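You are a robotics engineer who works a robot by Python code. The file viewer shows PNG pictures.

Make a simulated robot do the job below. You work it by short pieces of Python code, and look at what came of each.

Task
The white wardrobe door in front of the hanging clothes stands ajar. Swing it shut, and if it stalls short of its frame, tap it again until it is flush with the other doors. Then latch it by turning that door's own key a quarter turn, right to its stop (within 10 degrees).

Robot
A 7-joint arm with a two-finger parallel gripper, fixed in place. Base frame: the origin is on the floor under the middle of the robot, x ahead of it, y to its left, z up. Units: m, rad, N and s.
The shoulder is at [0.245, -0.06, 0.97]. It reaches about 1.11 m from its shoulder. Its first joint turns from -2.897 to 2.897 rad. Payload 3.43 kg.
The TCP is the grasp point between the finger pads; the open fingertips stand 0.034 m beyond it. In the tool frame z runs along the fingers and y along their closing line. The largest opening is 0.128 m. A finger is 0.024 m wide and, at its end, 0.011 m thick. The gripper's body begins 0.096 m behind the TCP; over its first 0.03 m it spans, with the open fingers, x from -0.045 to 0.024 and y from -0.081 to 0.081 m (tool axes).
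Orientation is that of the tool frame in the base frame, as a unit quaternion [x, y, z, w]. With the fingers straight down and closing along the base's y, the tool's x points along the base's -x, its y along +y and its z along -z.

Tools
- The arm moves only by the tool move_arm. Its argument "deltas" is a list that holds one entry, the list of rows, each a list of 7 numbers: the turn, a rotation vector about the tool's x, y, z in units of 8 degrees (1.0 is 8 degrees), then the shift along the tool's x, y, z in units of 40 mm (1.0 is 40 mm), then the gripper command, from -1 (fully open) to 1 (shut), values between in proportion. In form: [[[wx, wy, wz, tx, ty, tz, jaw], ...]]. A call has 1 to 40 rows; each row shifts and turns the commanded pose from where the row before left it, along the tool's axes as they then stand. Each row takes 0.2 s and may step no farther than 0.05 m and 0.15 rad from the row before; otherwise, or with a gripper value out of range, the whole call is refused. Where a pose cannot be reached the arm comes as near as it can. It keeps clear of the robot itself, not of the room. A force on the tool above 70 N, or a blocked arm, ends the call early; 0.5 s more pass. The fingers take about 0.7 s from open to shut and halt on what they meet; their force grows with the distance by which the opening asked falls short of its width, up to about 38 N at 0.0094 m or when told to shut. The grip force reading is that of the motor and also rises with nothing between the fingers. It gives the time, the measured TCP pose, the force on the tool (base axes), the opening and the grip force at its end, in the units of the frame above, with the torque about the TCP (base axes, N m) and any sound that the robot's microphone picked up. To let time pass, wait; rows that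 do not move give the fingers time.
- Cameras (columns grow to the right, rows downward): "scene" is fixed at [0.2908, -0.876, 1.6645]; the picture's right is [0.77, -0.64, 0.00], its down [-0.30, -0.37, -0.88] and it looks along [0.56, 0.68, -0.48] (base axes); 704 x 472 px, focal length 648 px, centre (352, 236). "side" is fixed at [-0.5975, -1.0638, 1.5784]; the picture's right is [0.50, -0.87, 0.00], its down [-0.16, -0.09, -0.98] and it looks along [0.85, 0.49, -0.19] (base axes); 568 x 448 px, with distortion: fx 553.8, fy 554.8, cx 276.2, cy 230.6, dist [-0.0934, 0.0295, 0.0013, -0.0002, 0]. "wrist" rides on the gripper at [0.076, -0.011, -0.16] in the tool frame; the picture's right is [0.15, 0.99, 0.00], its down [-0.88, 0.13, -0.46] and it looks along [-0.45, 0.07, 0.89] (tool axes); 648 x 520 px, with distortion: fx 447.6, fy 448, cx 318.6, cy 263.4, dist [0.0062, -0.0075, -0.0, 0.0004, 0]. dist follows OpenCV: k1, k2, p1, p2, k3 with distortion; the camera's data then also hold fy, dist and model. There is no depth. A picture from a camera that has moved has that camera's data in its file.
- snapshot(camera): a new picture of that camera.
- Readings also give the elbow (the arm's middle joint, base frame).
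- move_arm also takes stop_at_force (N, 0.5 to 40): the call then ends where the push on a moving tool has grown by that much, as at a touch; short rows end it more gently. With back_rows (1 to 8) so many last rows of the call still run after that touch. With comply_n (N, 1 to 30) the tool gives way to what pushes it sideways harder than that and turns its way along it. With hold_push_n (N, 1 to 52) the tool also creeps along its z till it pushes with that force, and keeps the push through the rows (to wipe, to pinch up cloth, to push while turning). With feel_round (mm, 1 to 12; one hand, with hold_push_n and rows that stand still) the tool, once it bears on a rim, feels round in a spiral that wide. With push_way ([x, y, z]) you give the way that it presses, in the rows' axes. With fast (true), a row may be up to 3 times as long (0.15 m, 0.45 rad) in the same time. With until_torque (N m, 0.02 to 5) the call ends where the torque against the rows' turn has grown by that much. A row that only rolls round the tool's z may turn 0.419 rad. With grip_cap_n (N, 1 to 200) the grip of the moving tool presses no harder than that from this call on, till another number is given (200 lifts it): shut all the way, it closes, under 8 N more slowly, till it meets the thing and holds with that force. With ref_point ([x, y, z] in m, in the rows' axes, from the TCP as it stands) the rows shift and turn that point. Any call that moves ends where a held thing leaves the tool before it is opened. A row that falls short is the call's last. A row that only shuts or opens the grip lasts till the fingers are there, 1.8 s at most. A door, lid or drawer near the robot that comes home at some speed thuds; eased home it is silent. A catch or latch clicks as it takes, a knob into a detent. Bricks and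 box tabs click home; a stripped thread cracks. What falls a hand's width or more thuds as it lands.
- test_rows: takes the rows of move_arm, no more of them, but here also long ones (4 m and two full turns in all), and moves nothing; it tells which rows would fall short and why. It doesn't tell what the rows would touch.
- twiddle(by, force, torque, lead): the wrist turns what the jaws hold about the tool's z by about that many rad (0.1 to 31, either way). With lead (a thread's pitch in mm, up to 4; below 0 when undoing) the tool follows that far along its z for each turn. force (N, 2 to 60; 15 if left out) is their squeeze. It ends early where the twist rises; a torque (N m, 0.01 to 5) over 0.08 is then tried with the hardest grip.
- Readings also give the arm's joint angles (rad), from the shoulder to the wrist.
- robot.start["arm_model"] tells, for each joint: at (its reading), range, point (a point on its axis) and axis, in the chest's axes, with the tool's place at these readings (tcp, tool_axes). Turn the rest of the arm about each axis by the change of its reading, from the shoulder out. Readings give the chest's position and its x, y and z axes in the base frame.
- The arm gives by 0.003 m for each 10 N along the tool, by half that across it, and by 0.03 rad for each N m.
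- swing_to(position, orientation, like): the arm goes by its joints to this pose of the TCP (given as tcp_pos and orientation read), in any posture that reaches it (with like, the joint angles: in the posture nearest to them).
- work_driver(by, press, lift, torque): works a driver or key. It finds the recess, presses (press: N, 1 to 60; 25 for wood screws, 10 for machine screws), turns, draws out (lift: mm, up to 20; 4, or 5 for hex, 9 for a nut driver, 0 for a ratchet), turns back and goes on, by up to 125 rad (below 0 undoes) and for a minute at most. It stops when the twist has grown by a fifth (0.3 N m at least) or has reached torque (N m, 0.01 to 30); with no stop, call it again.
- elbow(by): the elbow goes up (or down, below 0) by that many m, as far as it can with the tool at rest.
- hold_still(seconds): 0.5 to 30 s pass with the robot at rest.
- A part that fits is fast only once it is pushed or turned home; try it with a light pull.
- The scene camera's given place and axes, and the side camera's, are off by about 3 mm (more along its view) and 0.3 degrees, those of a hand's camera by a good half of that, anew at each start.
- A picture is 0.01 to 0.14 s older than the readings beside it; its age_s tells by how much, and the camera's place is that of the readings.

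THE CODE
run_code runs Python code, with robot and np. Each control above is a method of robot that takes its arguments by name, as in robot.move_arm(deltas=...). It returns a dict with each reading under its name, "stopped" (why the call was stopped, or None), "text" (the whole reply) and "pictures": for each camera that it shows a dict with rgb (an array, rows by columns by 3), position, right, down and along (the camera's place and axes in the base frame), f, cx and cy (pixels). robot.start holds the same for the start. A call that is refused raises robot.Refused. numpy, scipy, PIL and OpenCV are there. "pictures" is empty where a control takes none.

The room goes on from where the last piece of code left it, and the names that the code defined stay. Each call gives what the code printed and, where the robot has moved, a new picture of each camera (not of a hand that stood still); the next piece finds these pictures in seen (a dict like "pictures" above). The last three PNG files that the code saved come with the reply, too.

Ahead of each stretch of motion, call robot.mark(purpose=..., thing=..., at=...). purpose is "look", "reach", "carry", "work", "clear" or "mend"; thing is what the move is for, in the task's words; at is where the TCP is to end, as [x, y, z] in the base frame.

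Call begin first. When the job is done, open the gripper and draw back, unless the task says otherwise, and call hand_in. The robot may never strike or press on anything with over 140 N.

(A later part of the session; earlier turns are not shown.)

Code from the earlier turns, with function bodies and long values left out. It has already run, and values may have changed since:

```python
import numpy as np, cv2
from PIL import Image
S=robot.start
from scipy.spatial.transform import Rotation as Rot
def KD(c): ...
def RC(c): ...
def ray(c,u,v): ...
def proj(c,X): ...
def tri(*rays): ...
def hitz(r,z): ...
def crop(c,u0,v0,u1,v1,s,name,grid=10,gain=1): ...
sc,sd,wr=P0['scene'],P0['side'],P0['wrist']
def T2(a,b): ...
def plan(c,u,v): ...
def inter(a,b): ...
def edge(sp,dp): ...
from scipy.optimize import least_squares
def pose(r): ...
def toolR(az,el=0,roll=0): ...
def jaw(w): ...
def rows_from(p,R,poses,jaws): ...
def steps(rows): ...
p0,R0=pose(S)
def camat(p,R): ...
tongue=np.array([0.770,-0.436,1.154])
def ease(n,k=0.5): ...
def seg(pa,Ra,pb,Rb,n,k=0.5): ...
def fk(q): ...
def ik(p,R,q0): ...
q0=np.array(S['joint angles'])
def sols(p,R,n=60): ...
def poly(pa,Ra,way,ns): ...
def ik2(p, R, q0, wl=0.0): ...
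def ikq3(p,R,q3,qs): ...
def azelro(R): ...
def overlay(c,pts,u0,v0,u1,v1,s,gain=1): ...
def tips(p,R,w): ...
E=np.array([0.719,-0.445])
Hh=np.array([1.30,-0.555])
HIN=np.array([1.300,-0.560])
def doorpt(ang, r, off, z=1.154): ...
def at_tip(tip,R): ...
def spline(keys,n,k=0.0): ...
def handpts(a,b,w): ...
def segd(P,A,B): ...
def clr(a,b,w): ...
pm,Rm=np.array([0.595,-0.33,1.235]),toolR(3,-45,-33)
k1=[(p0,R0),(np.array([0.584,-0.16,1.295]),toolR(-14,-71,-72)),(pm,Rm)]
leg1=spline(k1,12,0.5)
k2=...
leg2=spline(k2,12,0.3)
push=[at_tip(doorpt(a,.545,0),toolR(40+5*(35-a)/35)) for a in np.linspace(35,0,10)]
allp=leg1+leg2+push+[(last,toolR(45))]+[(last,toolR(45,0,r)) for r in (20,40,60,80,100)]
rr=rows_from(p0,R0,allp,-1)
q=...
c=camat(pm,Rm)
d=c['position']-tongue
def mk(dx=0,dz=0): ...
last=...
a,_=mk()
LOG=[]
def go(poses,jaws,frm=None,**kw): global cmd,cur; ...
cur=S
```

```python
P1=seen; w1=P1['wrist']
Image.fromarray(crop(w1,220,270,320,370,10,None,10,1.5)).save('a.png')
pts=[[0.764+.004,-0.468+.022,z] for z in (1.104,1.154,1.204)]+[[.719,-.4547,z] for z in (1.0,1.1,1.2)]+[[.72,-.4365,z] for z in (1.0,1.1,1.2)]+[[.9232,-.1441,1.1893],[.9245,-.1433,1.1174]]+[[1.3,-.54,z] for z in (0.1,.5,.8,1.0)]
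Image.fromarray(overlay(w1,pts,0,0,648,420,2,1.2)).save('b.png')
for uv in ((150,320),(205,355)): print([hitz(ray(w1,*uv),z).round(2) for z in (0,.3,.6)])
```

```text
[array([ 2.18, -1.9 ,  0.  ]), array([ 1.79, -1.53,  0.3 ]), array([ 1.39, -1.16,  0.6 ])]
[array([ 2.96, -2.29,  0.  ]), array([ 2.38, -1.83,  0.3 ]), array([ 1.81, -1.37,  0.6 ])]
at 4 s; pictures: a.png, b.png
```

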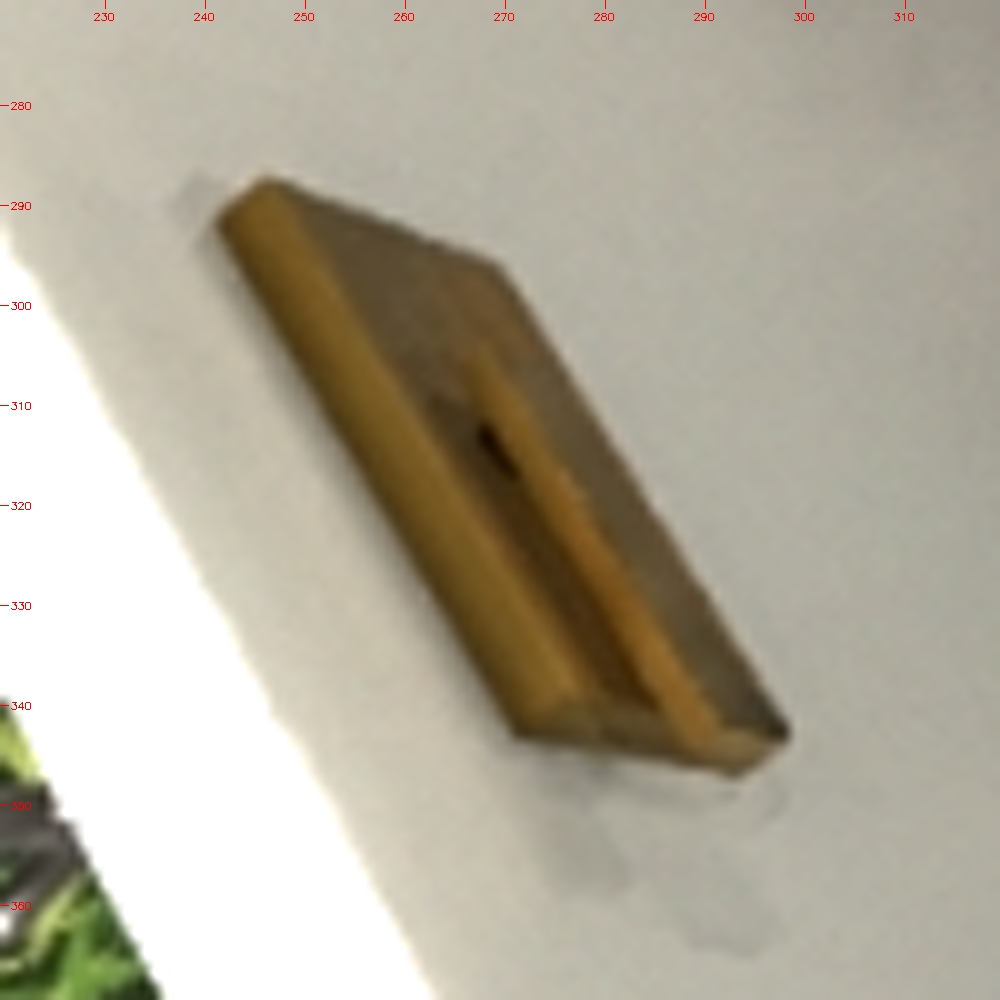

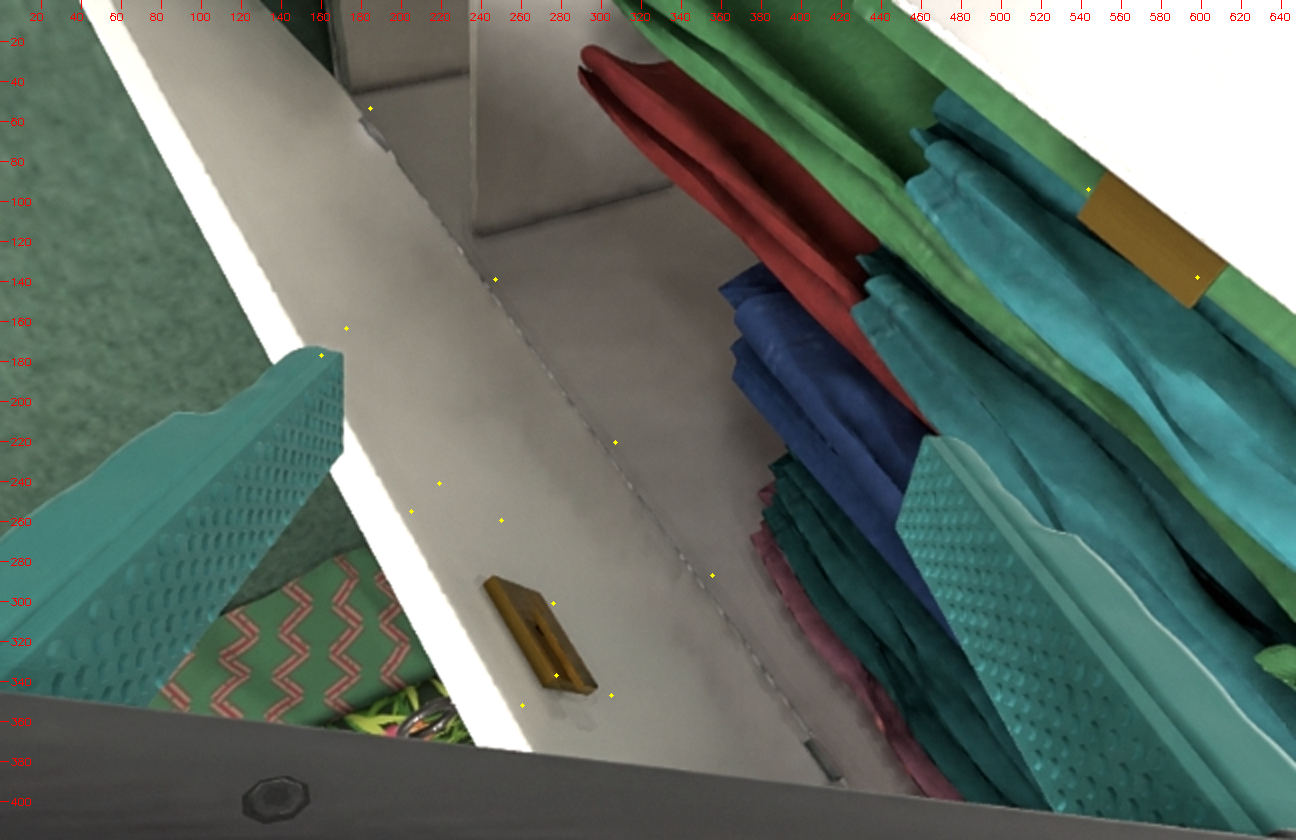

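```python
p1,R1=pose(cur)
def tips(p,R,w): return [p+R.apply([x,sy*(w/2+t),0.034]) for sy in (-1,1) for x in (-.012,.012) for t in (0.003,.011)]
tp=tips(p1,R1,.128)
a=np.vstack([overlay(P1['scene'],tp,240,235,300,280,10),overlay(P1['scene'],tp,230,350,290,395,10)])
b=overlay(P1['side'],tp,230,220,290,310,10)
Image.fromarray(np.hstack([a,b])).save('a.png')
print(proj(P1['scene'],np.array(tp)).round(1),proj(P1['side'],np.array(tp)).round(1))
def prof(c,v,u0,u1):
    g=c['rgb'].astype(float).mean(2); row=g[v]; d=np.gradient(row)
    return [(i,int(d[i])) for i in range(u0,u1) if abs(d[i])>8 and abs(d[i])>=abs(d[i-1]) and abs(d[i])>abs(d[i+1])]
for v,u0,u1 in ((10,30,90),(80,70,130),(160,110,170),(280,180,230),(360,220,275),(20,450,510),(60,510,560),(140,600,646)): print(v,prof(w1,v,u0,u1))
Image.fromarray(np.hstack([crop(w1,525,70,625,165,7,None),crop(w1,150,10,250,105,7,None,10,1.5)])).save('b.png')
```

```text
[[269.3 375. ]
 [268.5 382.1]
 [252.8 376.5]
 [252.  383.4]
 [282.1 266.1]
 [282.8 260.1]
 [266.7 269.1]
 [267.4 263.1]] [[275.3 285.3]
 [275.9 287.7]
 [266.6 288.7]
 [267.3 291.2]
 [264.4 246.4]
 [263.8 244.2]
 [256.3 249.7]
 [255.8 247.5]]
10 [(45, 72), (60, -26)]
80 [(82, 76), (100, -24)]
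160 [(124, 77), (145, -28)]
280 [(188, 84), (213, -32)]
360 [(220, 33), (222, -22), (224, 22), (226, -21), (231, 90), (257, -26)]
20 [(471, 42), (474, 14), (478, -16)]
60 [(524, 50), (530, -13)]
140 [(607, 13), (626, 46), (635, -10)]
at 4 s; pictures: a.png, b.png
```

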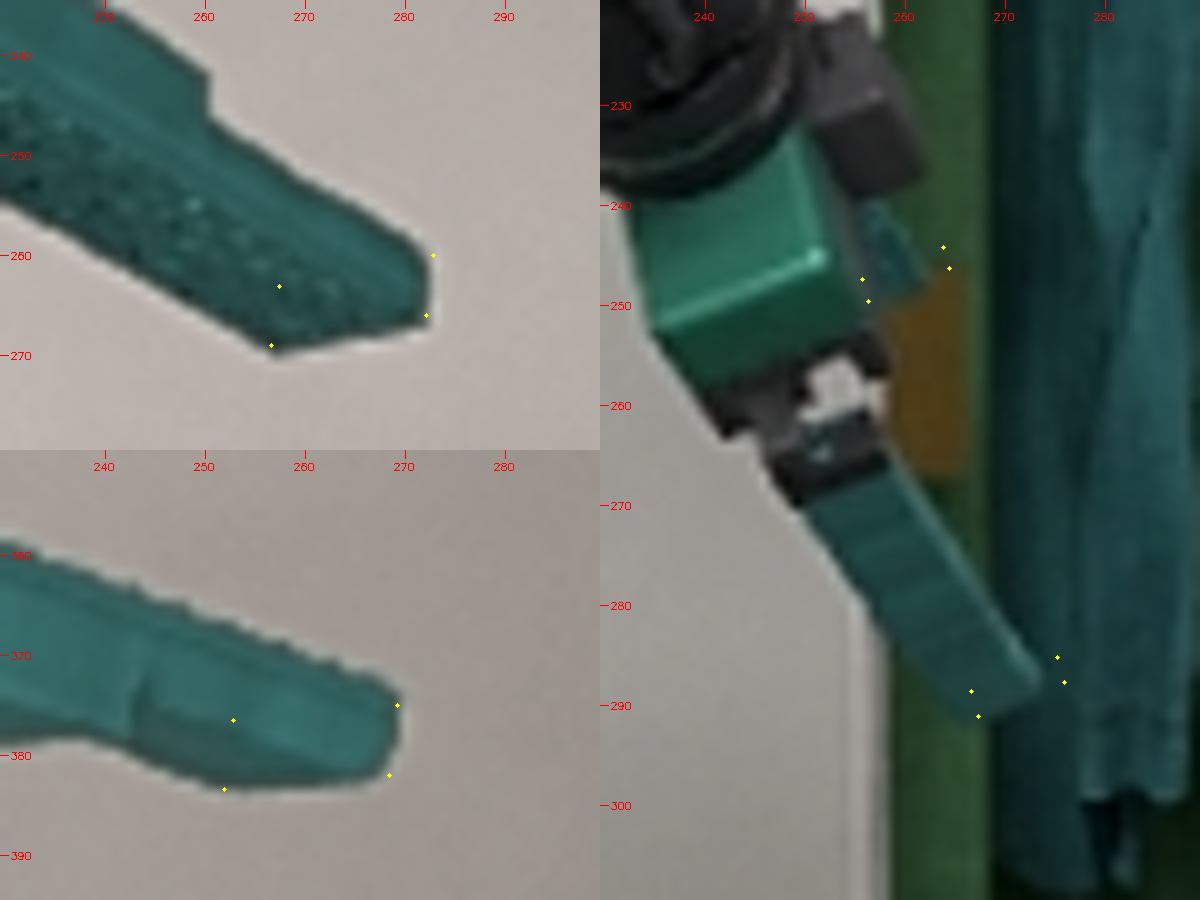

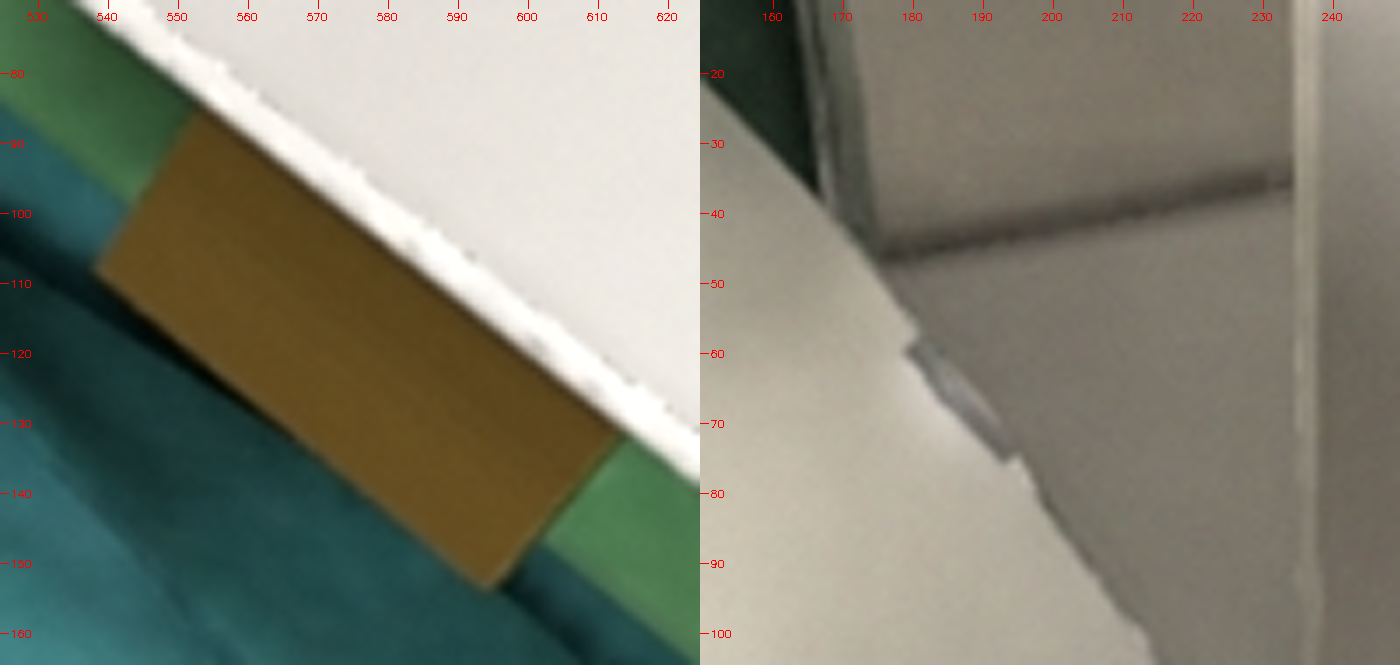

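```python
def adj(c,dr,dt):
    M=Rot.from_rotvec(dr).as_matrix()@RC(c)
    d=dict(c); d['right'],d['down'],d['along']=M; d['position']=np.array(c['position'])+RC(c).T@dt; return d
names={};x0=[];sig=[]
def par(n,v,s):
    v=np.atleast_1d(v).astype(float); names[n]=slice(len(x0),len(x0)+len(v)); x0.extend(v); sig.extend(np.broadcast_to(s,v.shape))
for n,k in (('sc',1),('sd',1),('wr',.6)):
    par(n+'r',np.zeros(3),np.radians(.25)*k); par(n+'t',np.zeros(3),np.array([.003,.003,.005])*k)
for i in range(8): par(f'w{i}r',np.zeros(3),.002); par(f'w{i}t',np.zeros(3),.001)
par('seamM',[.872,-.14],1); par('ang',np.radians(-45),1); par('W',.6,1); par('W2',.6,1)
par('eo',[.719,-.455],1); par('ei',[.72,-.437],1)
par('rose',[.764,-.468,1.154],1); par('ball',.02,1); par('ring',.04,1)
par('sT',[.923,-.144,1.189],1); par('sB',1.117,1); par('kr',.045,1)
x0=np.array(x0);sig=np.array(sig)
WP=[wr,w1]
def cams(x):
    g=lambda n:x[names[n]]
    return adj(sc,g('scr'),g('sct')),adj(sd,g('sdr'),g('sdt')),[adj(c,g('wrr')+g(f'w{i}r'),g('wrt')+g(f'w{i}t')) for i,c in enumerate(WP)]
def vres(c,xy,obs):
    out=[]
    for u,v in obs:
        o,d=ray(c,u,v); n=np.cross([0,0,1.],np.r_[xy,0]-np.r_[o[:2],0]); n/=np.linalg.norm(n); out.append(d@n*c['f'])
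    return out
extra=[]
def resid(x,show=False):
    g=lambda n:x[names[n]]
    C,D,Ws=cams(x); r={}
    t=np.array([np.cos(g('ang')[0]),np.sin(g('ang')[0])]); nin=np.array([-t[1],t[0]])
    M=g('seamM'); L=M-t*g('W2'); H=M+t*g('W')
    r['Lsc']=vres(C,L,[(19.5,300),(25.5,320),(64.5,450)]); r['Lsd']=vres(D,L,[(50,20),(54.3,100)]); r['Lw0']=vres(Ws[0],L,[(436,32),(480,31.5),(640,29.5)])
    Me=M-t*.0015
    r['Msc']=np.array(vres(C,Me,[(335,20),(337,150),(340,300)]))*.6; r['Msd']=np.array(vres(D,Me,[(254,20),(255,100)]))*.6
    r['Mw0']=np.array(vres(Ws[0],Me,[(275,152),(197,367)]))*.6; r['Mw1']=np.array(vres(Ws[1],Me,[(478,20),(530,60),(635,140)]))*.4
    r['Hsc']=np.array(vres(C,H,[(700.5,320),(661,450)]))*.4; r['Hsd']=np.array(vres(D,H,[(431,20),(428,100),(424,200),(419,300),(412,420)]))*.4
    eo,ei=g('eo'),g('ei')
    r['eosc']=vres(C,eo,[(420,20),(414,150),(407,300),(400,450)]); r['eosd']=vres(D,eo,[(329,20),(327,200),(325,300),(323,420)])
    r['eisc']=vres(C,ei,[(406,20),(401,150),(396,300),(391,450)]); r['eisd']=vres(D,ei,[(323,20),(321,200),(319,300),(317,420)])
    r['eow1']=vres(Ws[1],eo,[(45,10),(82,80),(124,160),(188,280),(231,360)]); r['eiw1']=vres(Ws[1],ei,[(60,10),(100,80),(145,160),(213,280),(257,360)])
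    r['ew0']=vres(Ws[0],eo,[(178,85),(0,148)])+vres(Ws[0],ei,[(182,86.5),(0,158)])
    dd=(H-eo)/np.linalg.norm(H-eo); no=np.r_[dd[1],-dd[0],0]
    ro=g('rose'); r['roseplane']=[((ro[:2]-eo)@no[:2]-.002)/.001,((ro[:2]-eo)@dd-g('kr')[0]+.0015)/.001,(np.linalg.norm(H-eo)-g('W')[0]+.0015)/.005]
    for n,X,a,b in (('rose',ro,(439.2,366.5),(336.2,281.6)),('ball',ro+no*g('ball'),(448.5,375.5),(342,282.6)),('ring',ro+no*g('ring'),(459.5,386),(348,284.1))):
        r[n]=np.r_[proj(C,X)-a,proj(D,X)-b]*1.5
    r['lkey']=(proj(C,np.r_[L+t*g('kr')-nin*.002,ro[2]])-(26,223.5)); r['rkey']=(proj(D,np.r_[H+t*g('kr')-nin*.002,ro[2]])-(435.8,247.8))
    sT=g('sT'); sB=np.r_[sT[:2],g('sB')]
    r['sT']=np.r_[proj(C,sT)-(363.7,210.8),proj(D,sT)-(266.3,246.3),proj(Ws[1],sT)-(594,154)]
    r['sB']=np.r_[proj(C,sB)-(363.7,248.3),proj(D,sB)-(266.3,267.4),proj(Ws[1],sB)-(538,108)]
    for n,(p,R),o1,o2 in (('f0',(p0,R0),(-1.3,0),(-2.5,1.3)),('f1',(p1,R1),(.2,1.1),(-2.2,1.3))):
        X=p+R.apply([0,0,.034]); r[n]=np.r_[proj(C,X)-proj(sc,X)-o1,proj(D,X)-proj(sd,X)-o2]*1.5
    for f in extra: r.update(f(x,g,C,D,Ws))
    if show:
        for k,v in r.items(): print(k,np.round(v,1))
    return np.concatenate([np.ravel(v) for v in r.values()]+[(x-x0)/sig])
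sol=least_squares(resid,x0,x_scale=np.minimum(sig,.01)); X=sol.x; resid(X,True)
cov=np.linalg.inv(sol.jac.T@sol.jac); sdv=np.sqrt(np.diag(cov))
for n,s in names.items():
    if not(n[0]=='w' and n[1].isdigit() and int(n[1])>1): print(n,X[s].round(4),sdv[s].round(4))
```

```text
Lsc [ 0.2  0.1 -0.3]
Lsd [0.3 0.1]
Lw0 [-0.  -0.   0.3]
Msc [ 0.  -0.1 -0.6]
Msd [ 0.2 -0.2]
Mw0 [-0.2 -0.7]
Mw1 [0.4 0.4 0.5]
Hsc [ 0.1 -0.1]
Hsd [0.1 0.2 0.2 0.1 0.1]
eosc [-0.3 -0.2 -0.1  0. ]
eosd [ 0.4 -0.   0.2 -0.3]
eisc [ 0.1  0.4 -0.  -0.4]
eisd [-0.  -0.2  0.2  0. ]
eow1 [ 0.5  0.3 -0.2 -0.4 -0.1]
eiw1 [-0.3  0.2  0.1  0.4 -0.6]
ew0 [ 0.8 -0.3  0.1  0.4]
roseplane [-0.6 -0.4 -0.2]
rose [ 0.1  0.5  0.2 -0.3]
ball [ 0.1  0.1 -0.3 -0.1]
ring [ 0.1 -0.2  0.3 -0.3]
lkey [-0.5  0.3]
rkey [-0.4 -0.2]
sT [ 0.2  0.  -0.2 -0.4 -0.  -0.1]
sB [-0.1  0.3 -0.1 -0.5 -0.   0. ]
f0 [0.7 0.2 0.1 0.5]
f1 [-0.2 -0.9 -0.2  0.6]
scr [ 0.0016  0.0001 -0.0024] [0.0024 0.002  0.0017]
sct [-0.0002 -0.0011  0.0037] [0.0016 0.002  0.0026]
sdr [-0.0028 -0.0033 -0.0001] [0.0018 0.0017 0.0017]
sdt [ 0.0013 -0.0003  0.0014] [0.0026 0.0026 0.004 ]
wrr [-0.0011  0.0007  0.0006] [0.0019 0.0021 0.0019]
wrt [0.0012 0.0001 0.004 ] [0.0014 0.0012 0.0021]
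w0r [-0.0008 -0.     -0.0003] [0.0017 0.0018 0.0019]
w0t [0.0002 0.     0.    ] [0.001 0.001 0.001]
w1r [0.0002 0.0005 0.0007] [0.0019 0.0018 0.0017]
w1t [ 0.0001 -0.      0.0004] [0.0009 0.001  0.001 ]
seamM [ 0.8657 -0.1491] [0.0023 0.0019]
ang [-0.7802] [0.0058]
W [0.5964] [0.0044]
W2 [0.5808] [0.0029]
eo [ 0.7041 -0.4683] [0.0014 0.0013]
ei [ 0.7059 -0.4498] [0.0014 0.0013]
rose [ 0.7532 -0.4782  1.1644] [0.0016 0.0014 0.0014]
ball [0.0178] [0.0012]
ring [0.0381] [0.0011]
sT [ 0.9074 -0.162   1.2007] [0.0029 0.0021 0.0017]
sB [1.1307] [0.002]
kr [0.052] [0.0013]
at 4 s; pictures: none, as the robot has not moved
```

```python
def setgeo(X):
    global HIN,A0,KZ,KR,E,Hh,tW,nW,Mseam
    g=lambda n:X[names[n]]
    a=g('ang')[0]; tW=np.array([np.cos(a),np.sin(a),0]); nW=np.array([-tW[1],tW[0],0]); Mseam=g('seamM').copy()
    HIN=g('seamM')+tW[:2]*g('W'); A0=180+np.degrees(a); KZ=g('rose')[2]; KR=np.linalg.norm(g('rose')[:2]-HIN)
    E=(g('eo')+g('ei'))/2; Hh=HIN.copy()
    d=g('eo')-HIN; print('hinge',HIN,'A0',A0,'KZ',KZ,'KR',KR,'open',np.degrees(np.arctan2(d[1],d[0]))-A0)
setgeo(X)
def doorpt(ang,r,off,z=None):
    a=np.radians(A0+ang); d=np.array([np.cos(a),np.sin(a)]); n=np.array([-d[1],d[0]])
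    return np.r_[HIN+r*d+off*n,KZ if z is None else z]
def clr(a,b,w):
    P=handpts(a,b,w)
    return np.round([segd(P[:,:2],E,Hh+[0,.009]).min()-.01,segd(P,doorpt(35,KR,0),doorpt(35,KR,.04)).min()-.014],3)
RG=toolR(A0-90)
k2=[(p1,R1),(np.array([0.607,-0.485,1.222]),toolR(22,-31,-14)),(np.array([0.660,-0.547,1.192]),toolR(36,-15,-3)),at_tip(doorpt(35,KR+.004,.028),RG)]
leg2=spline(k2,12,0.4)
push=[at_tip(doorpt(a,KR,0),RG) for a in np.linspace(35,0,10)]
last=push[-1][0]-RG.apply([0,0,.027])
rr=rows_from(p1,R1,leg2+push+[(last,RG)]+[(last,RG*Rot.from_rotvec([0,0,-np.radians(r)])) for r in (20,40,60,80,100)],-1)
t=robot.test_rows(deltas=[rr])['text']; print(t,steps(rr))
ws=np.r_[np.linspace(.122,.084,5),[.084]*7]
for (p,R),w in zip(leg2,ws): print(p.round(3),azelro(R),clr(p,R,w))
if t.startswith('every row') and min(clr(p,R,w).min() for (p,R),w in zip(leg2,ws))>0.015:
    robot.mark(purpose='reach',thing='white wardrobe door',at=leg2[-1][0].round(3).tolist())
    go(leg2,[jaw(w) for w in ws])
```

```text
hinge [ 1.28963327 -0.5686801 ] A0 135.29772835387809 KZ 1.164361025056387 KR 0.543971486353325 open 34.97631148998795
every row is in reach (array([0.024, 0.029, 0.033, 0.034, 0.034, 0.032, 0.029, 0.024, 0.022,
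       0.021, 0.02 , 0.016, 0.028, 0.037, 0.037, 0.037, 0.037, 0.037,
       0.037, 0.037, 0.037, 0.037, 0.027, 0.   , 0.   , 0.   , 0.   ,
       0.   ]), array([0.053, 0.064, 0.074, 0.084, 0.096, 0.108, 0.116, 0.115, 0.107,
       0.095, 0.082, 0.066, 0.   , 0.   , 0.   , 0.   , 0.   , 0.   ,
       0.   , 0.   , 0.   , 0.   , 0.   , 0.349, 0.349, 0.349, 0.349,
       0.349]))
[ 0.592 -0.353  1.235] [  6.1 -43.4 -30.2] [0.123 0.17 ]
[ 0.593 -0.382  1.233] [  9.7 -41.2 -26.5] [0.105 0.156]
[ 0.595 -0.415  1.231] [ 13.5 -38.5 -22.6] [0.076 0.142]
[ 0.599 -0.449  1.228] [ 17.4 -35.2 -18.5] [0.051 0.127]
[ 0.606 -0.482  1.223] [ 21.6 -31.4 -14.4] [0.035 0.111]
[ 0.618 -0.511  1.215] [ 26.1 -27.  -10.3] [0.035 0.095]
[ 0.634 -0.532  1.206] [ 30.5 -22.1  -6.6] [0.037 0.079]
[ 0.653 -0.545  1.196] [ 34.6 -17.   -3.8] [0.04  0.063]
[ 0.672 -0.547  1.186] [ 38.1 -11.9  -2. ] [0.04  0.046]
[ 0.691 -0.543  1.178] [41.  -7.3 -1. ] [0.035 0.031]
[ 0.707 -0.535  1.17 ] [43.4 -3.3 -0.4] [0.027 0.025]
[ 0.721 -0.528  1.164] [45.3 -0.   0. ] [0.021 0.028]
clock: 6.8
tcp_pos: [0.7193, -0.5287, 1.162]
orientation: [0.269, 0.651, 0.656, 0.271]
wrist_force: [0.3, 0.7, -0.2]
wrist_torque: [0.01, -0.01, 0.01]
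width: 0.084
gripper_force: 0.0
joint angles: [-1.374, -1.44, -1.248, 1.311, 0.168, 1.225, 0.176]
elbow: [0.1931, -0.5077, 1.0404]
joints allow a turn about the tool's z of: [2.967, -4.189]
chest position: [0.2578, 0.0008, 0.9658]
chest axes: [[0.9999, -0.0001, -0.0137], [0.0001, 1.0, 0.0002], [0.0137, -0.0002, 0.9999]]
az el roll [45.1  0.4  0. ] err [-0.0016 -0.0006 -0.0024] [-0.0076 -0.0034  0.0001]
at 7 s; pictures: scene, wrist, side
```

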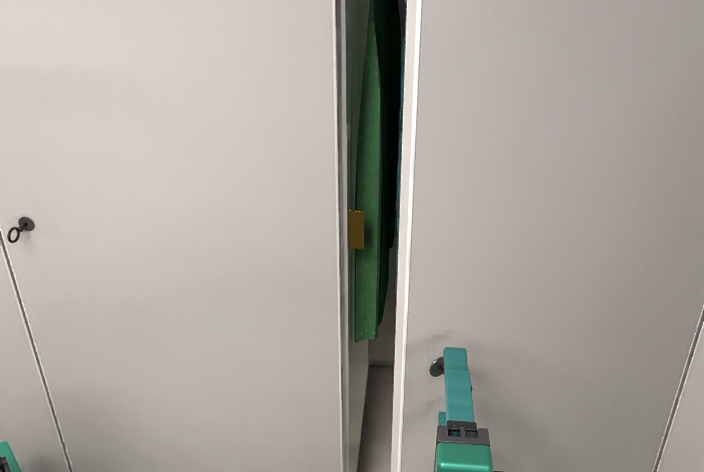

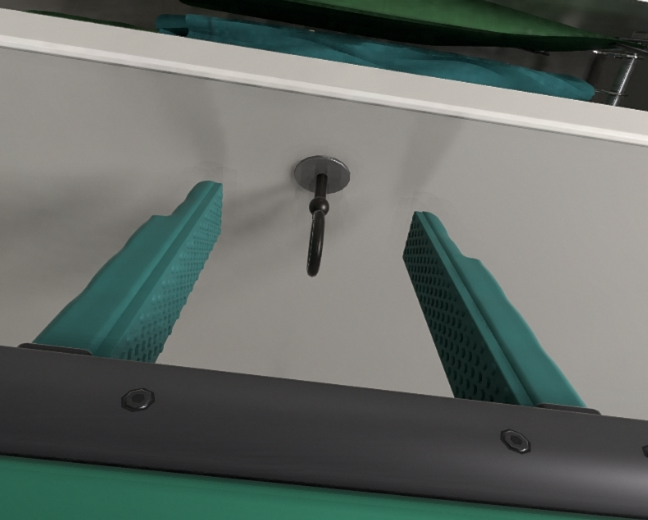

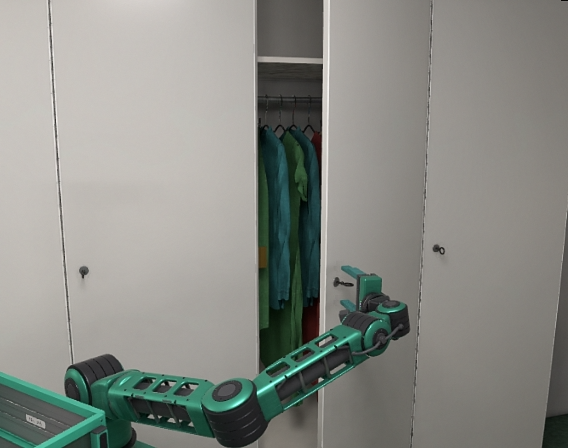

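```python
P2=seen; w2=P2['wrist']; p2,R2=pose(cur); WP.append(w2)
C,D,Ws=cams(X)
g=lambda n:X[names[n]]
no=doorpt(35,KR,1)-doorpt(35,KR,0)
pts=[g('rose')+no*d for d in (0,g('ball')[0],g('ring')[0])]
Image.fromarray(np.hstack([overlay(Ws[2],pts,280,145,370,285,6,1.6),crop(P2['side'],60,250,110,320,12,None)])).save('a.png')
def profv(c,u,v0,v1):
    g=c['rgb'].astype(float).mean(2); d=np.gradient(g[:,u])
    return [(i,int(d[i])) for i in range(v0,v1) if abs(d[i])>5 and abs(d[i])>=abs(d[i-1]) and abs(d[i])>abs(d[i+1])]
for u in (20,200,400,620): print(u,profv(w2,u,2,160))
for n in ('eo','ei'): print(proj(Ws[2],np.array([np.r_[g(n),z] for z in (1.06,1.12,1.2,1.28)])).round(1))
```

```text
20 [(11, 49), (38, 13), (48, -31), (51, 14)]
200 [(7, 13), (15, 7), (39, 60), (66, 11), (71, -10), (76, -35), (79, 12)]
400 [(16, -16), (20, -11), (42, 9), (44, 5), (47, 10), (71, 59), (97, 13), (102, -10), (107, -27)]
620 [(37, 6), (40, -13), (46, 8), (48, 6), (50, -8), (52, 6), (57, -13), (59, 8), (85, 27), (88, 38), (92, -38), (95, -36), (106, 66), (131, 15), (137, -9), (141, -31), (143, 10)]
[[ 71.9  52.9]
 [231.2  77.8]
 [431.7 109. ]
 [620.  138.3]]
[[ 86.6  19.1]
 [238.8  43.7]
 [431.   74.7]
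 [611.9 103.8]]
at 7 s; pictures: a.png
```

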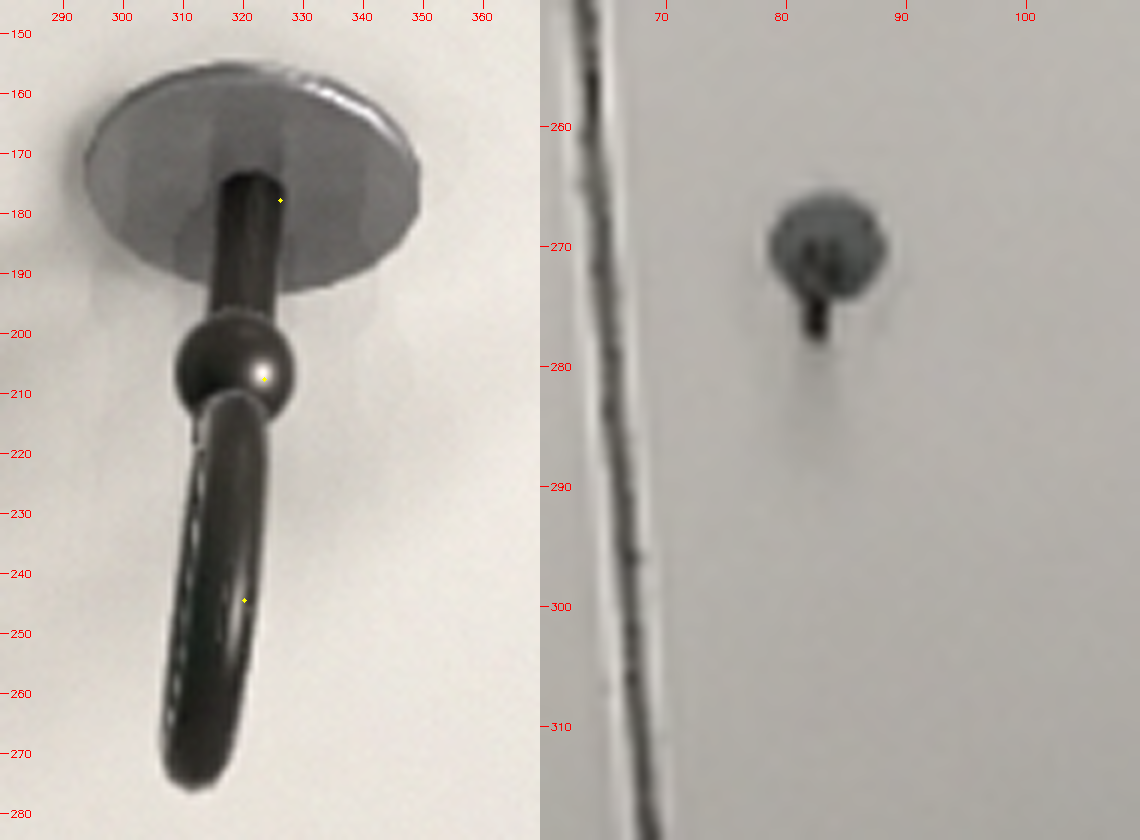

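```python
def ex2(x,g,C,D,Ws):
    r={}; t=np.array([np.cos(g('ang')[0]),np.sin(g('ang')[0])]); nin=np.array([-t[1],t[0]])
    H=g('seamM')+t*g('W'); L=g('seamM')-t*g('W2'); eo=g('eo'); dd=(H-eo)/np.linalg.norm(H-eo); no=np.r_[dd[1],-dd[0],0]
    r['w2rose']=proj(Ws[2],g('rose'))-(321.5,175.3); r['w2ball']=proj(Ws[2],g('rose')+no*g('ball'))-(318.7,206)
    r['w2eo']=np.array(vres(Ws[2],eo,[(20,46.5),(200,74),(400,105),(620,139.5)]))*.5
    r['w2ei']=np.array(vres(Ws[2],g('ei'),[(20,11),(200,39),(400,71),(620,106)]))*.5
    r['lkeysd']=proj(D,np.r_[L+t*g('kr')-nin*.002,g('rose')[2]])-(83.5,270)
    return r
extra=[ex2]
sol=least_squares(resid,X,x_scale=np.minimum(sig,.01)); X=sol.x; print(sol.cost); setgeo(X)
print({n:X[names[n]].round(4) for n in ('seamM','rose','ball','ring','wrt','wrr','w2t','w2r')})
RG=toolR(A0-90)
tip=p2+R2.apply([0,0,.034]); d=tip[:2]-HIN; th0=np.degrees(np.arctan2(d[1],d[0]))-A0; r0=np.linalg.norm(d); print(th0,r0)
v=np.r_[7,8,8,10,13,16,19,[21]*8,19,17,15,13,11,9,7,5].astype(float); s=np.cumsum(v)/v.sum()
push=[]
for si in s:
    th=th0+(2.0-th0)*si; k=min(1,si*5)
    push.append(at_tip(doorpt(th,r0+(KR-r0)*k,0,tip[2]+(KZ-tip[2])*k),RG))
rr=rows_from(p2,R2,push,jaw(.084)); print(steps(rr)[0]); t=robot.test_rows(deltas=[rr])['text']; print(t)
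if t.startswith('every row'):
    robot.mark(purpose='work',thing='white wardrobe door',at=push[-1][0].round(3).tolist())
    go(push,jaw(.084))
```

```text
8.914065883189169
hinge [ 1.29169341 -0.5674324 ] A0 135.37984637776924 KZ 1.163622030164813 KR 0.5453708043062414 open 34.9855549297954
{'seamM': array([ 0.8666, -0.1479]), 'rose': array([ 0.7539, -0.4771,  1.1636]), 'ball': array([0.0181]), 'ring': array([0.0385]), 'wrt': array([0.0023, 0.0001, 0.0035]), 'wrr': array([-0.001 ,  0.0006,  0.0005]), 'w2t': array([ 0.0004,  0.0002, -0.0003]), 'w2r': array([ 0.0002, -0.0002, -0.0003])}
38.08563065309497 0.5519817353551139
[0.007 0.008 0.008 0.01  0.013 0.016 0.019 0.021 0.021 0.021 0.021 0.021
 0.021 0.021 0.021 0.019 0.017 0.015 0.013 0.011 0.009 0.007 0.005]
every row is in reach
clock: 11.7
tcp_pos: [0.8662, -0.2212, 1.165]
orientation: [0.268, 0.655, 0.654, 0.268]
wrist_force: [0.2, -1.0, 1.3]
wrist_torque: [0.01, -0.01, 0.01]
width: 0.084
gripper_force: 0.0
joint angles: [-1.56, -1.239, -1.408, 1.852, -0.143, 0.469, 0.407]
elbow: [0.2819, -0.49, 1.1269]
joints allow a turn about the tool's z of: [2.618, -3.665]
chest position: [0.2578, 0.0009, 0.9659]
chest axes: [[0.9999, -0.0001, -0.0137], [0.0001, 1.0, 0.0001], [0.0137, -0.0001, 0.9999]]
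heard: click
az el roll [45.5 -0.1 -0. ] err [-0.0003  0.0011  0.0014] [ 0.0013  0.0015 -0.0005]
at 12 s; pictures: scene, wrist, side
```

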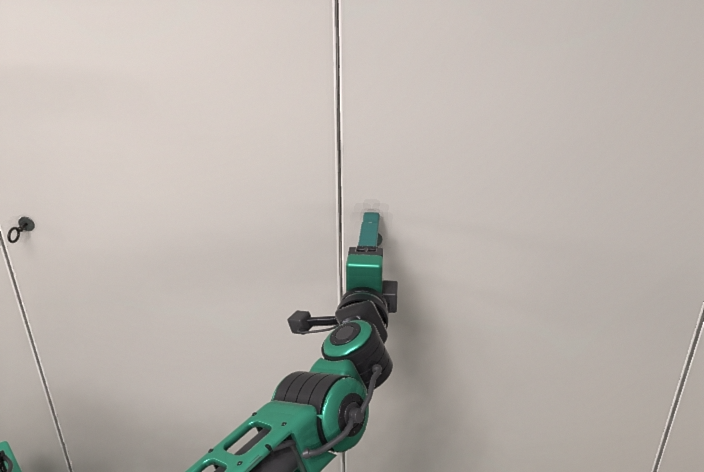

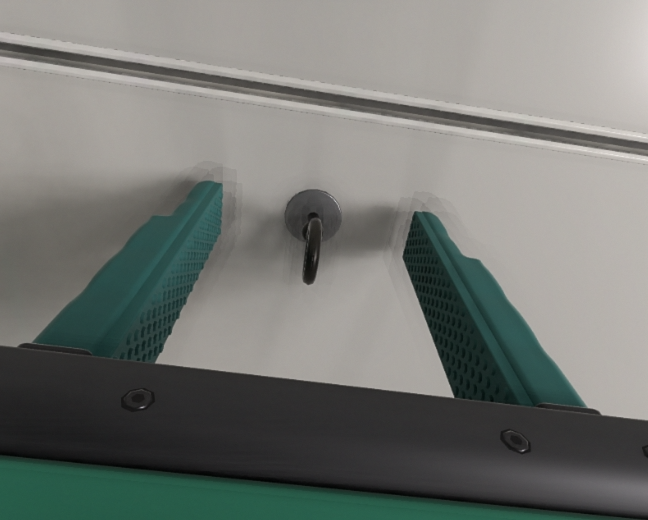

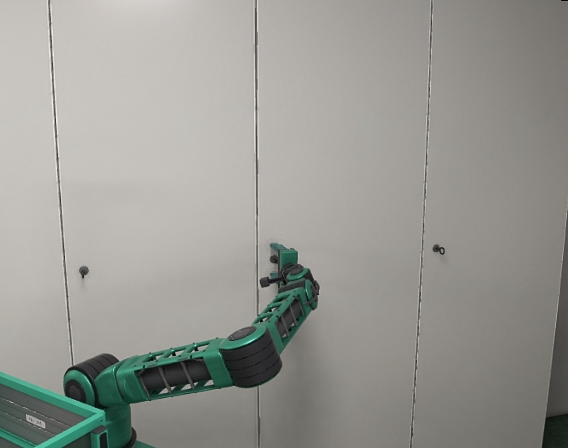

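```python
P3=seen; w3=P3['wrist']; p3,R3=pose(cur); WP.append(w3)
C,D,Ws=cams(X)
W3=Ws[3]; Ds=dict(D,rgb=P3['side']['rgb']); Cs=dict(C,rgb=P3['scene']['rgb'])
pts=[doorpt(0,KR,.002+d) for d in (0,.0181,.0385)]
Image.fromarray(np.hstack([overlay(W3,pts,270,175,360,295,7,1.8),overlay(Ds,pts,245,235,305,295,14)])).save('a.png')
Image.fromarray(np.hstack([crop(W3,280,60,380,140,8,None,10,1.2),crop(Cs,315,120,365,170,13,None)[:640]])).save('b.png')
for u in (20,200,400,620): print(u,profv(w3,u,2,175))
for s_ in (-.0015,.0015): print(proj(W3,np.array([np.r_[Mseam+s_*tW[:2],z] for z in (1.04,1.12,1.2,1.3)])).round(1))
for v in (20,150): print(prof(Cs,v,320,360),prof(sc,v,320,360))
for a in (0,.25,.5,1): print(a,proj(W3,doorpt(a,KR,.002)).round(1),proj(D,doorpt(a,KR,.002)).round(1))
```

```text
20 [(35, 11), (40, -7), (44, -45), (52, 23), (55, -6), (59, 37), (64, -6), (67, -9)]
200 [(63, 12), (69, -7), (72, -42), (80, 25), (83, -9), (87, 38), (92, -15), (95, -19), (97, 17)]
400 [(94, 9), (100, -7), (104, -45), (111, 17), (114, -5), (118, 38), (123, -10), (125, -6)]
620 [(130, 9), (134, -13), (138, -47), (145, 24), (148, -9), (152, 43), (157, -17), (159, -6)]
[[ 41.3  46.9]
 [231.1  76.5]
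 [411.7 104.6]
 [625.4 137.9]]
[[ 42.2  54.6]
 [230.7  83.8]
 [410.1 111.6]
 [622.5 144.5]]
[(332, 23), (334, -57), (338, 85)] [(332, 19), (335, -67), (340, 29), (345, -45)]
[(334, 18), (337, -58), (340, 76)] [(334, 16), (337, -62), (342, 24), (347, -47), (357, -11)]
0 [313.6 207.7] [271.8 258.2]
0.25 [313.6 209.4] [272.  258.4]
0.5 [313.5 211.2] [272.2 258.5]
1 [313.3 214.9] [272.6 258.9]
at 12 s; pictures: a.png, b.png
```

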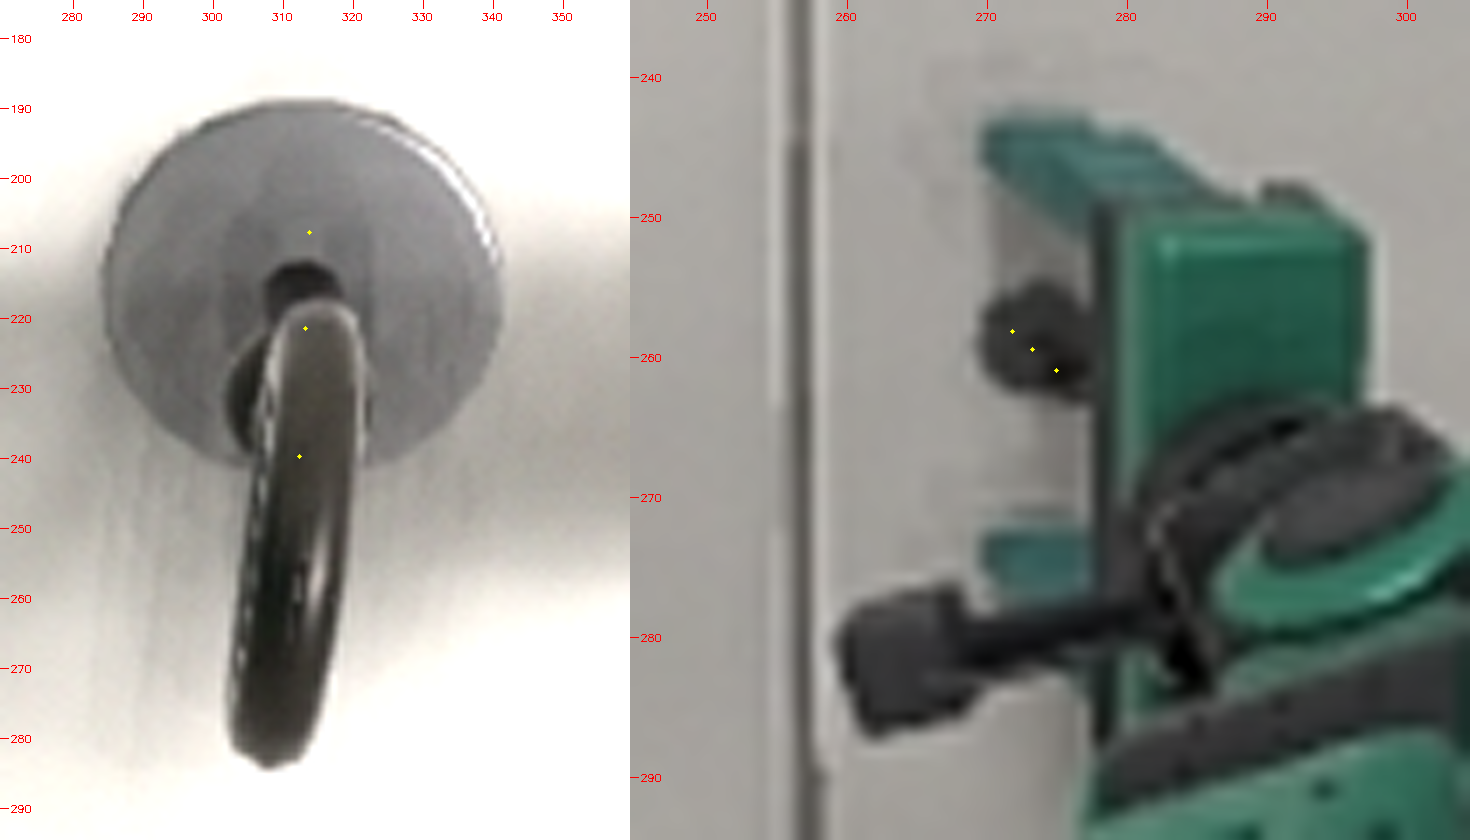

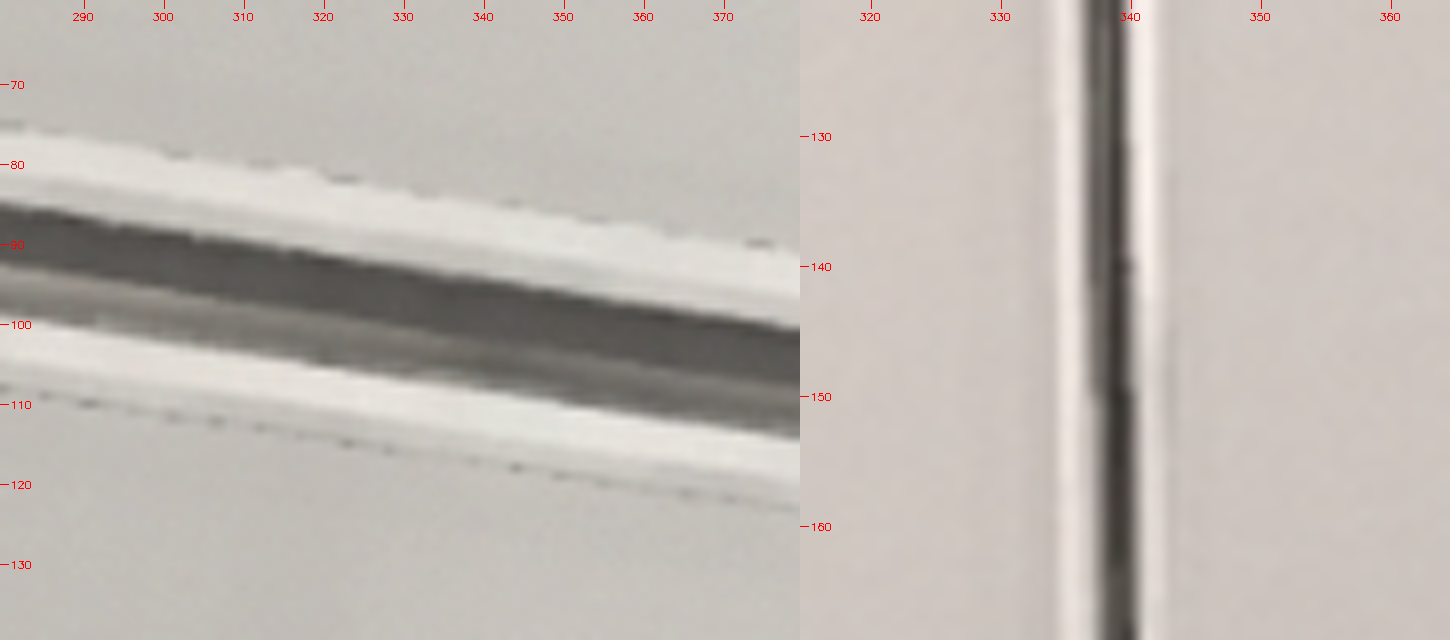

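```python
from scipy.ndimage import map_coordinates
def rim(c,cen,rx,ry,angs):
    g=c['rgb'].astype(float).mean(2); out=[]
    for a in np.radians(angs):
        s=np.linspace(.85,1.2,71); u=cen[0]+s*rx*np.cos(a); v=cen[1]+s*ry*np.sin(a)
        pr=map_coordinates(g,[v,u],order=1); lo_,hi_=pr[:8].mean(),pr[-12:].mean()
        if hi_-lo_<15: continue
        m=(lo_+hi_)/2; i=np.where(pr<m)[0]
        if len(i)==0 or i[-1]>=70: continue
        i=i[-1]; f=(m-pr[i])/(pr[i+1]-pr[i]); out.append((u[i]+f*(u[1]-u[0]),v[i]+f*(v[1]-v[0])))
    return np.array(out)
rim2=rim(w2,(321.5,174),28,19,list(range(-20,60,6))+list(range(130,215,6)))
rim3=rim(w3,(312.7,215.5),28.7,27,list(range(-15,60,6))+list(range(125,220,6)))
print(len(rim2),len(rim3))
def rimres(c,pts,cen,n,rad):
    out=[]
    for u,v in pts:
        o,d=ray(c,u,v); P=o+d*((cen-o)@n)/(d@n); out.append((np.linalg.norm(P-cen)-rad)/0.0002)
    return np.array(out)
x0=list(x0);sig=list(sig);n0=len(x0)
par('rad',.014,1);par('rose3',doorpt(0,KR,.002),1);par('e3',Mseam+tW[:2]*.003,1)
X=np.r_[X,x0[n0:]];x0=np.array(x0);sig=np.array(sig)
def ex3(x,g,C,D,Ws):
    r={}; t=np.array([np.cos(g('ang')[0]),np.sin(g('ang')[0]),0]); nin=np.array([-t[1],t[0],0])
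    H=g('seamM')+t[:2]*g('W'); eo=g('eo'); dd=(H-eo)/np.linalg.norm(H-eo); no=np.r_[dd[1],-dd[0],0]
    r['rim2']=rimres(Ws[2],rim2,g('rose'),no,g('rad')[0])*.6; r['rim3']=rimres(Ws[3],rim3,g('rose3'),nin,g('rad')[0])*.6
    r['z3']=[(g('rose3')[2]-g('rose')[2])/.0005]; r['sd3']=(proj(D,g('rose3'))-(273.3,258.6))*.7
    r['Mw3']=np.array(vres(Ws[3],g('seamM')-t[:2]*.0015,[(20,44),(200,72),(400,104),(620,138)]))*.5
    return r
extra=[ex2,ex3]
sol=least_squares(resid,X,x_scale=np.minimum(sig,.01)); X=sol.x; print(sol.cost); setgeo(X)
g=lambda n:X[names[n]]
C,D,Ws=cams(X)
for k,v in ex3(X,g,C,D,Ws).items(): print(k,np.round(v,1))
cov=np.linalg.inv(sol.jac.T@sol.jac); J=np.zeros(len(X)); J[names['rose3']]=-nW; J[names['seamM']]=nW[:2]
print('rose face in front of the neighbour door plane',(np.r_[Mseam,0]-g('rose3'))@nW,'+-',np.sqrt(J@cov@J))
print('rose3',g('rose3'),'rad',g('rad'),'lateral from seam',(g('rose3')-np.r_[Mseam,0])@tW,'kr',g('kr'))
print('rose in tool frame',R3.inv().apply(g('rose3')-p3))
print({n:g(n).round(4) for n in ('wrt','wrr','w3t','w3r','ball','ring')})
```

```text
29 29
24.236389512768064
hinge [ 1.29274352 -0.56685854] A0 135.44639273729425 KZ 1.1636038274081004 KR 0.546470723901845 open 34.985601322502106
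rim2 [ 0.5 -0.   0.2 -0.1 -0.7 -0.6 -0.1 -0.3 -0.3  0.3 -0.1  0.6  0.5  0.4
  0.2 -0.7 -0.6 -0.5 -1.  -1.4 -1.1  1.4  2.1  1.6  1.2  1.1 -0.9 -0.6
 -0.9]
rim3 [ 0.4 -1.4 -0.5 -0.4  0.4  0.4  0.2  0.3 -0.   0.1  0.7  0.3 -0.5 -0.6
 -0.1  0.3 -0.5  0.1  0.9 -0.2 -0.2 -0.8 -0.1  0.4 -0.1 -0.3  0.2  0.8
 -0.1]
z3 [0.]
sd3 [ 0.  -0.5]
Mw3 [ 0.1  0.1 -0.2 -0.1]
rose face in front of the neighbour door plane -0.0009589521423834493 +- 0.0029791633051372383
rose3 [ 0.90879168 -0.1874976   1.16362487] rad [0.01440708] lateral from seam 0.05763251053096289 kr [0.05167198]
rose in tool frame [-0.00672207 -0.00130821  0.05389709]
{'wrt': array([0.0024, 0.    , 0.0037]), 'wrr': array([-0.0008,  0.0006,  0.0007]), 'w3t': array([-0.0002, -0.0001, -0.0001]), 'w3r': array([-0.0001,  0.0002,  0.0002]), 'ball': array([0.0184]), 'ring': array([0.0387])}
at 12 s; pictures: none, as the robot has not moved
```

```python
for c,(p,R) in zip(WP,((p0,R0),(p1,R1),(p2,R2),(p3,R3))):
    print(R.inv().apply(c['position']-p).round(4),(RC(c)@R.as_matrix())[2].round(4))
W3=Ws[3]
def fpts(p,R,w): return [p+R.apply([x,sy*(w/2+.003),z]) for sy in (-1,1) for x in (-.012,.012) for z in (0.034,0.014,-0.01,-.04)]
Image.fromarray(np.hstack([overlay(W3,fpts(p3,R3,.084),120,170,240,340,5,1.8),overlay(W3,fpts(p3,R3,.084),390,195,510,365,5,1.8)])).save('a.png')
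print(proj(W3,np.array(fpts(p3,R3,.084))).round(1))
```

```text
[ 0.0781 -0.011  -0.1616] [-0.4512  0.0671  0.8899]
[ 0.0755 -0.0103 -0.1608] [-0.4519  0.0658  0.8896]
[ 0.0747 -0.0122 -0.1591] [-0.4502  0.0663  0.8904]
[ 0.0756 -0.0116 -0.1598] [-0.4515  0.0633  0.89  ]
[[216.2 230.2]
 [206.3 248.7]
 [191.7 276.1]
 [167.3 322.1]
 [218.4 179.9]
 [208.2 194.5]
 [192.9 216.4]
 [166.6 253.9]
 [406.9 255.8]
 [414.9 276.1]
 [426.6 306. ]
 [446.  355.7]
 [419.4 208.3]
 [429.  225.2]
 [443.4 250.3]
 [467.7 293. ]]
at 12 s; pictures: a.png
```

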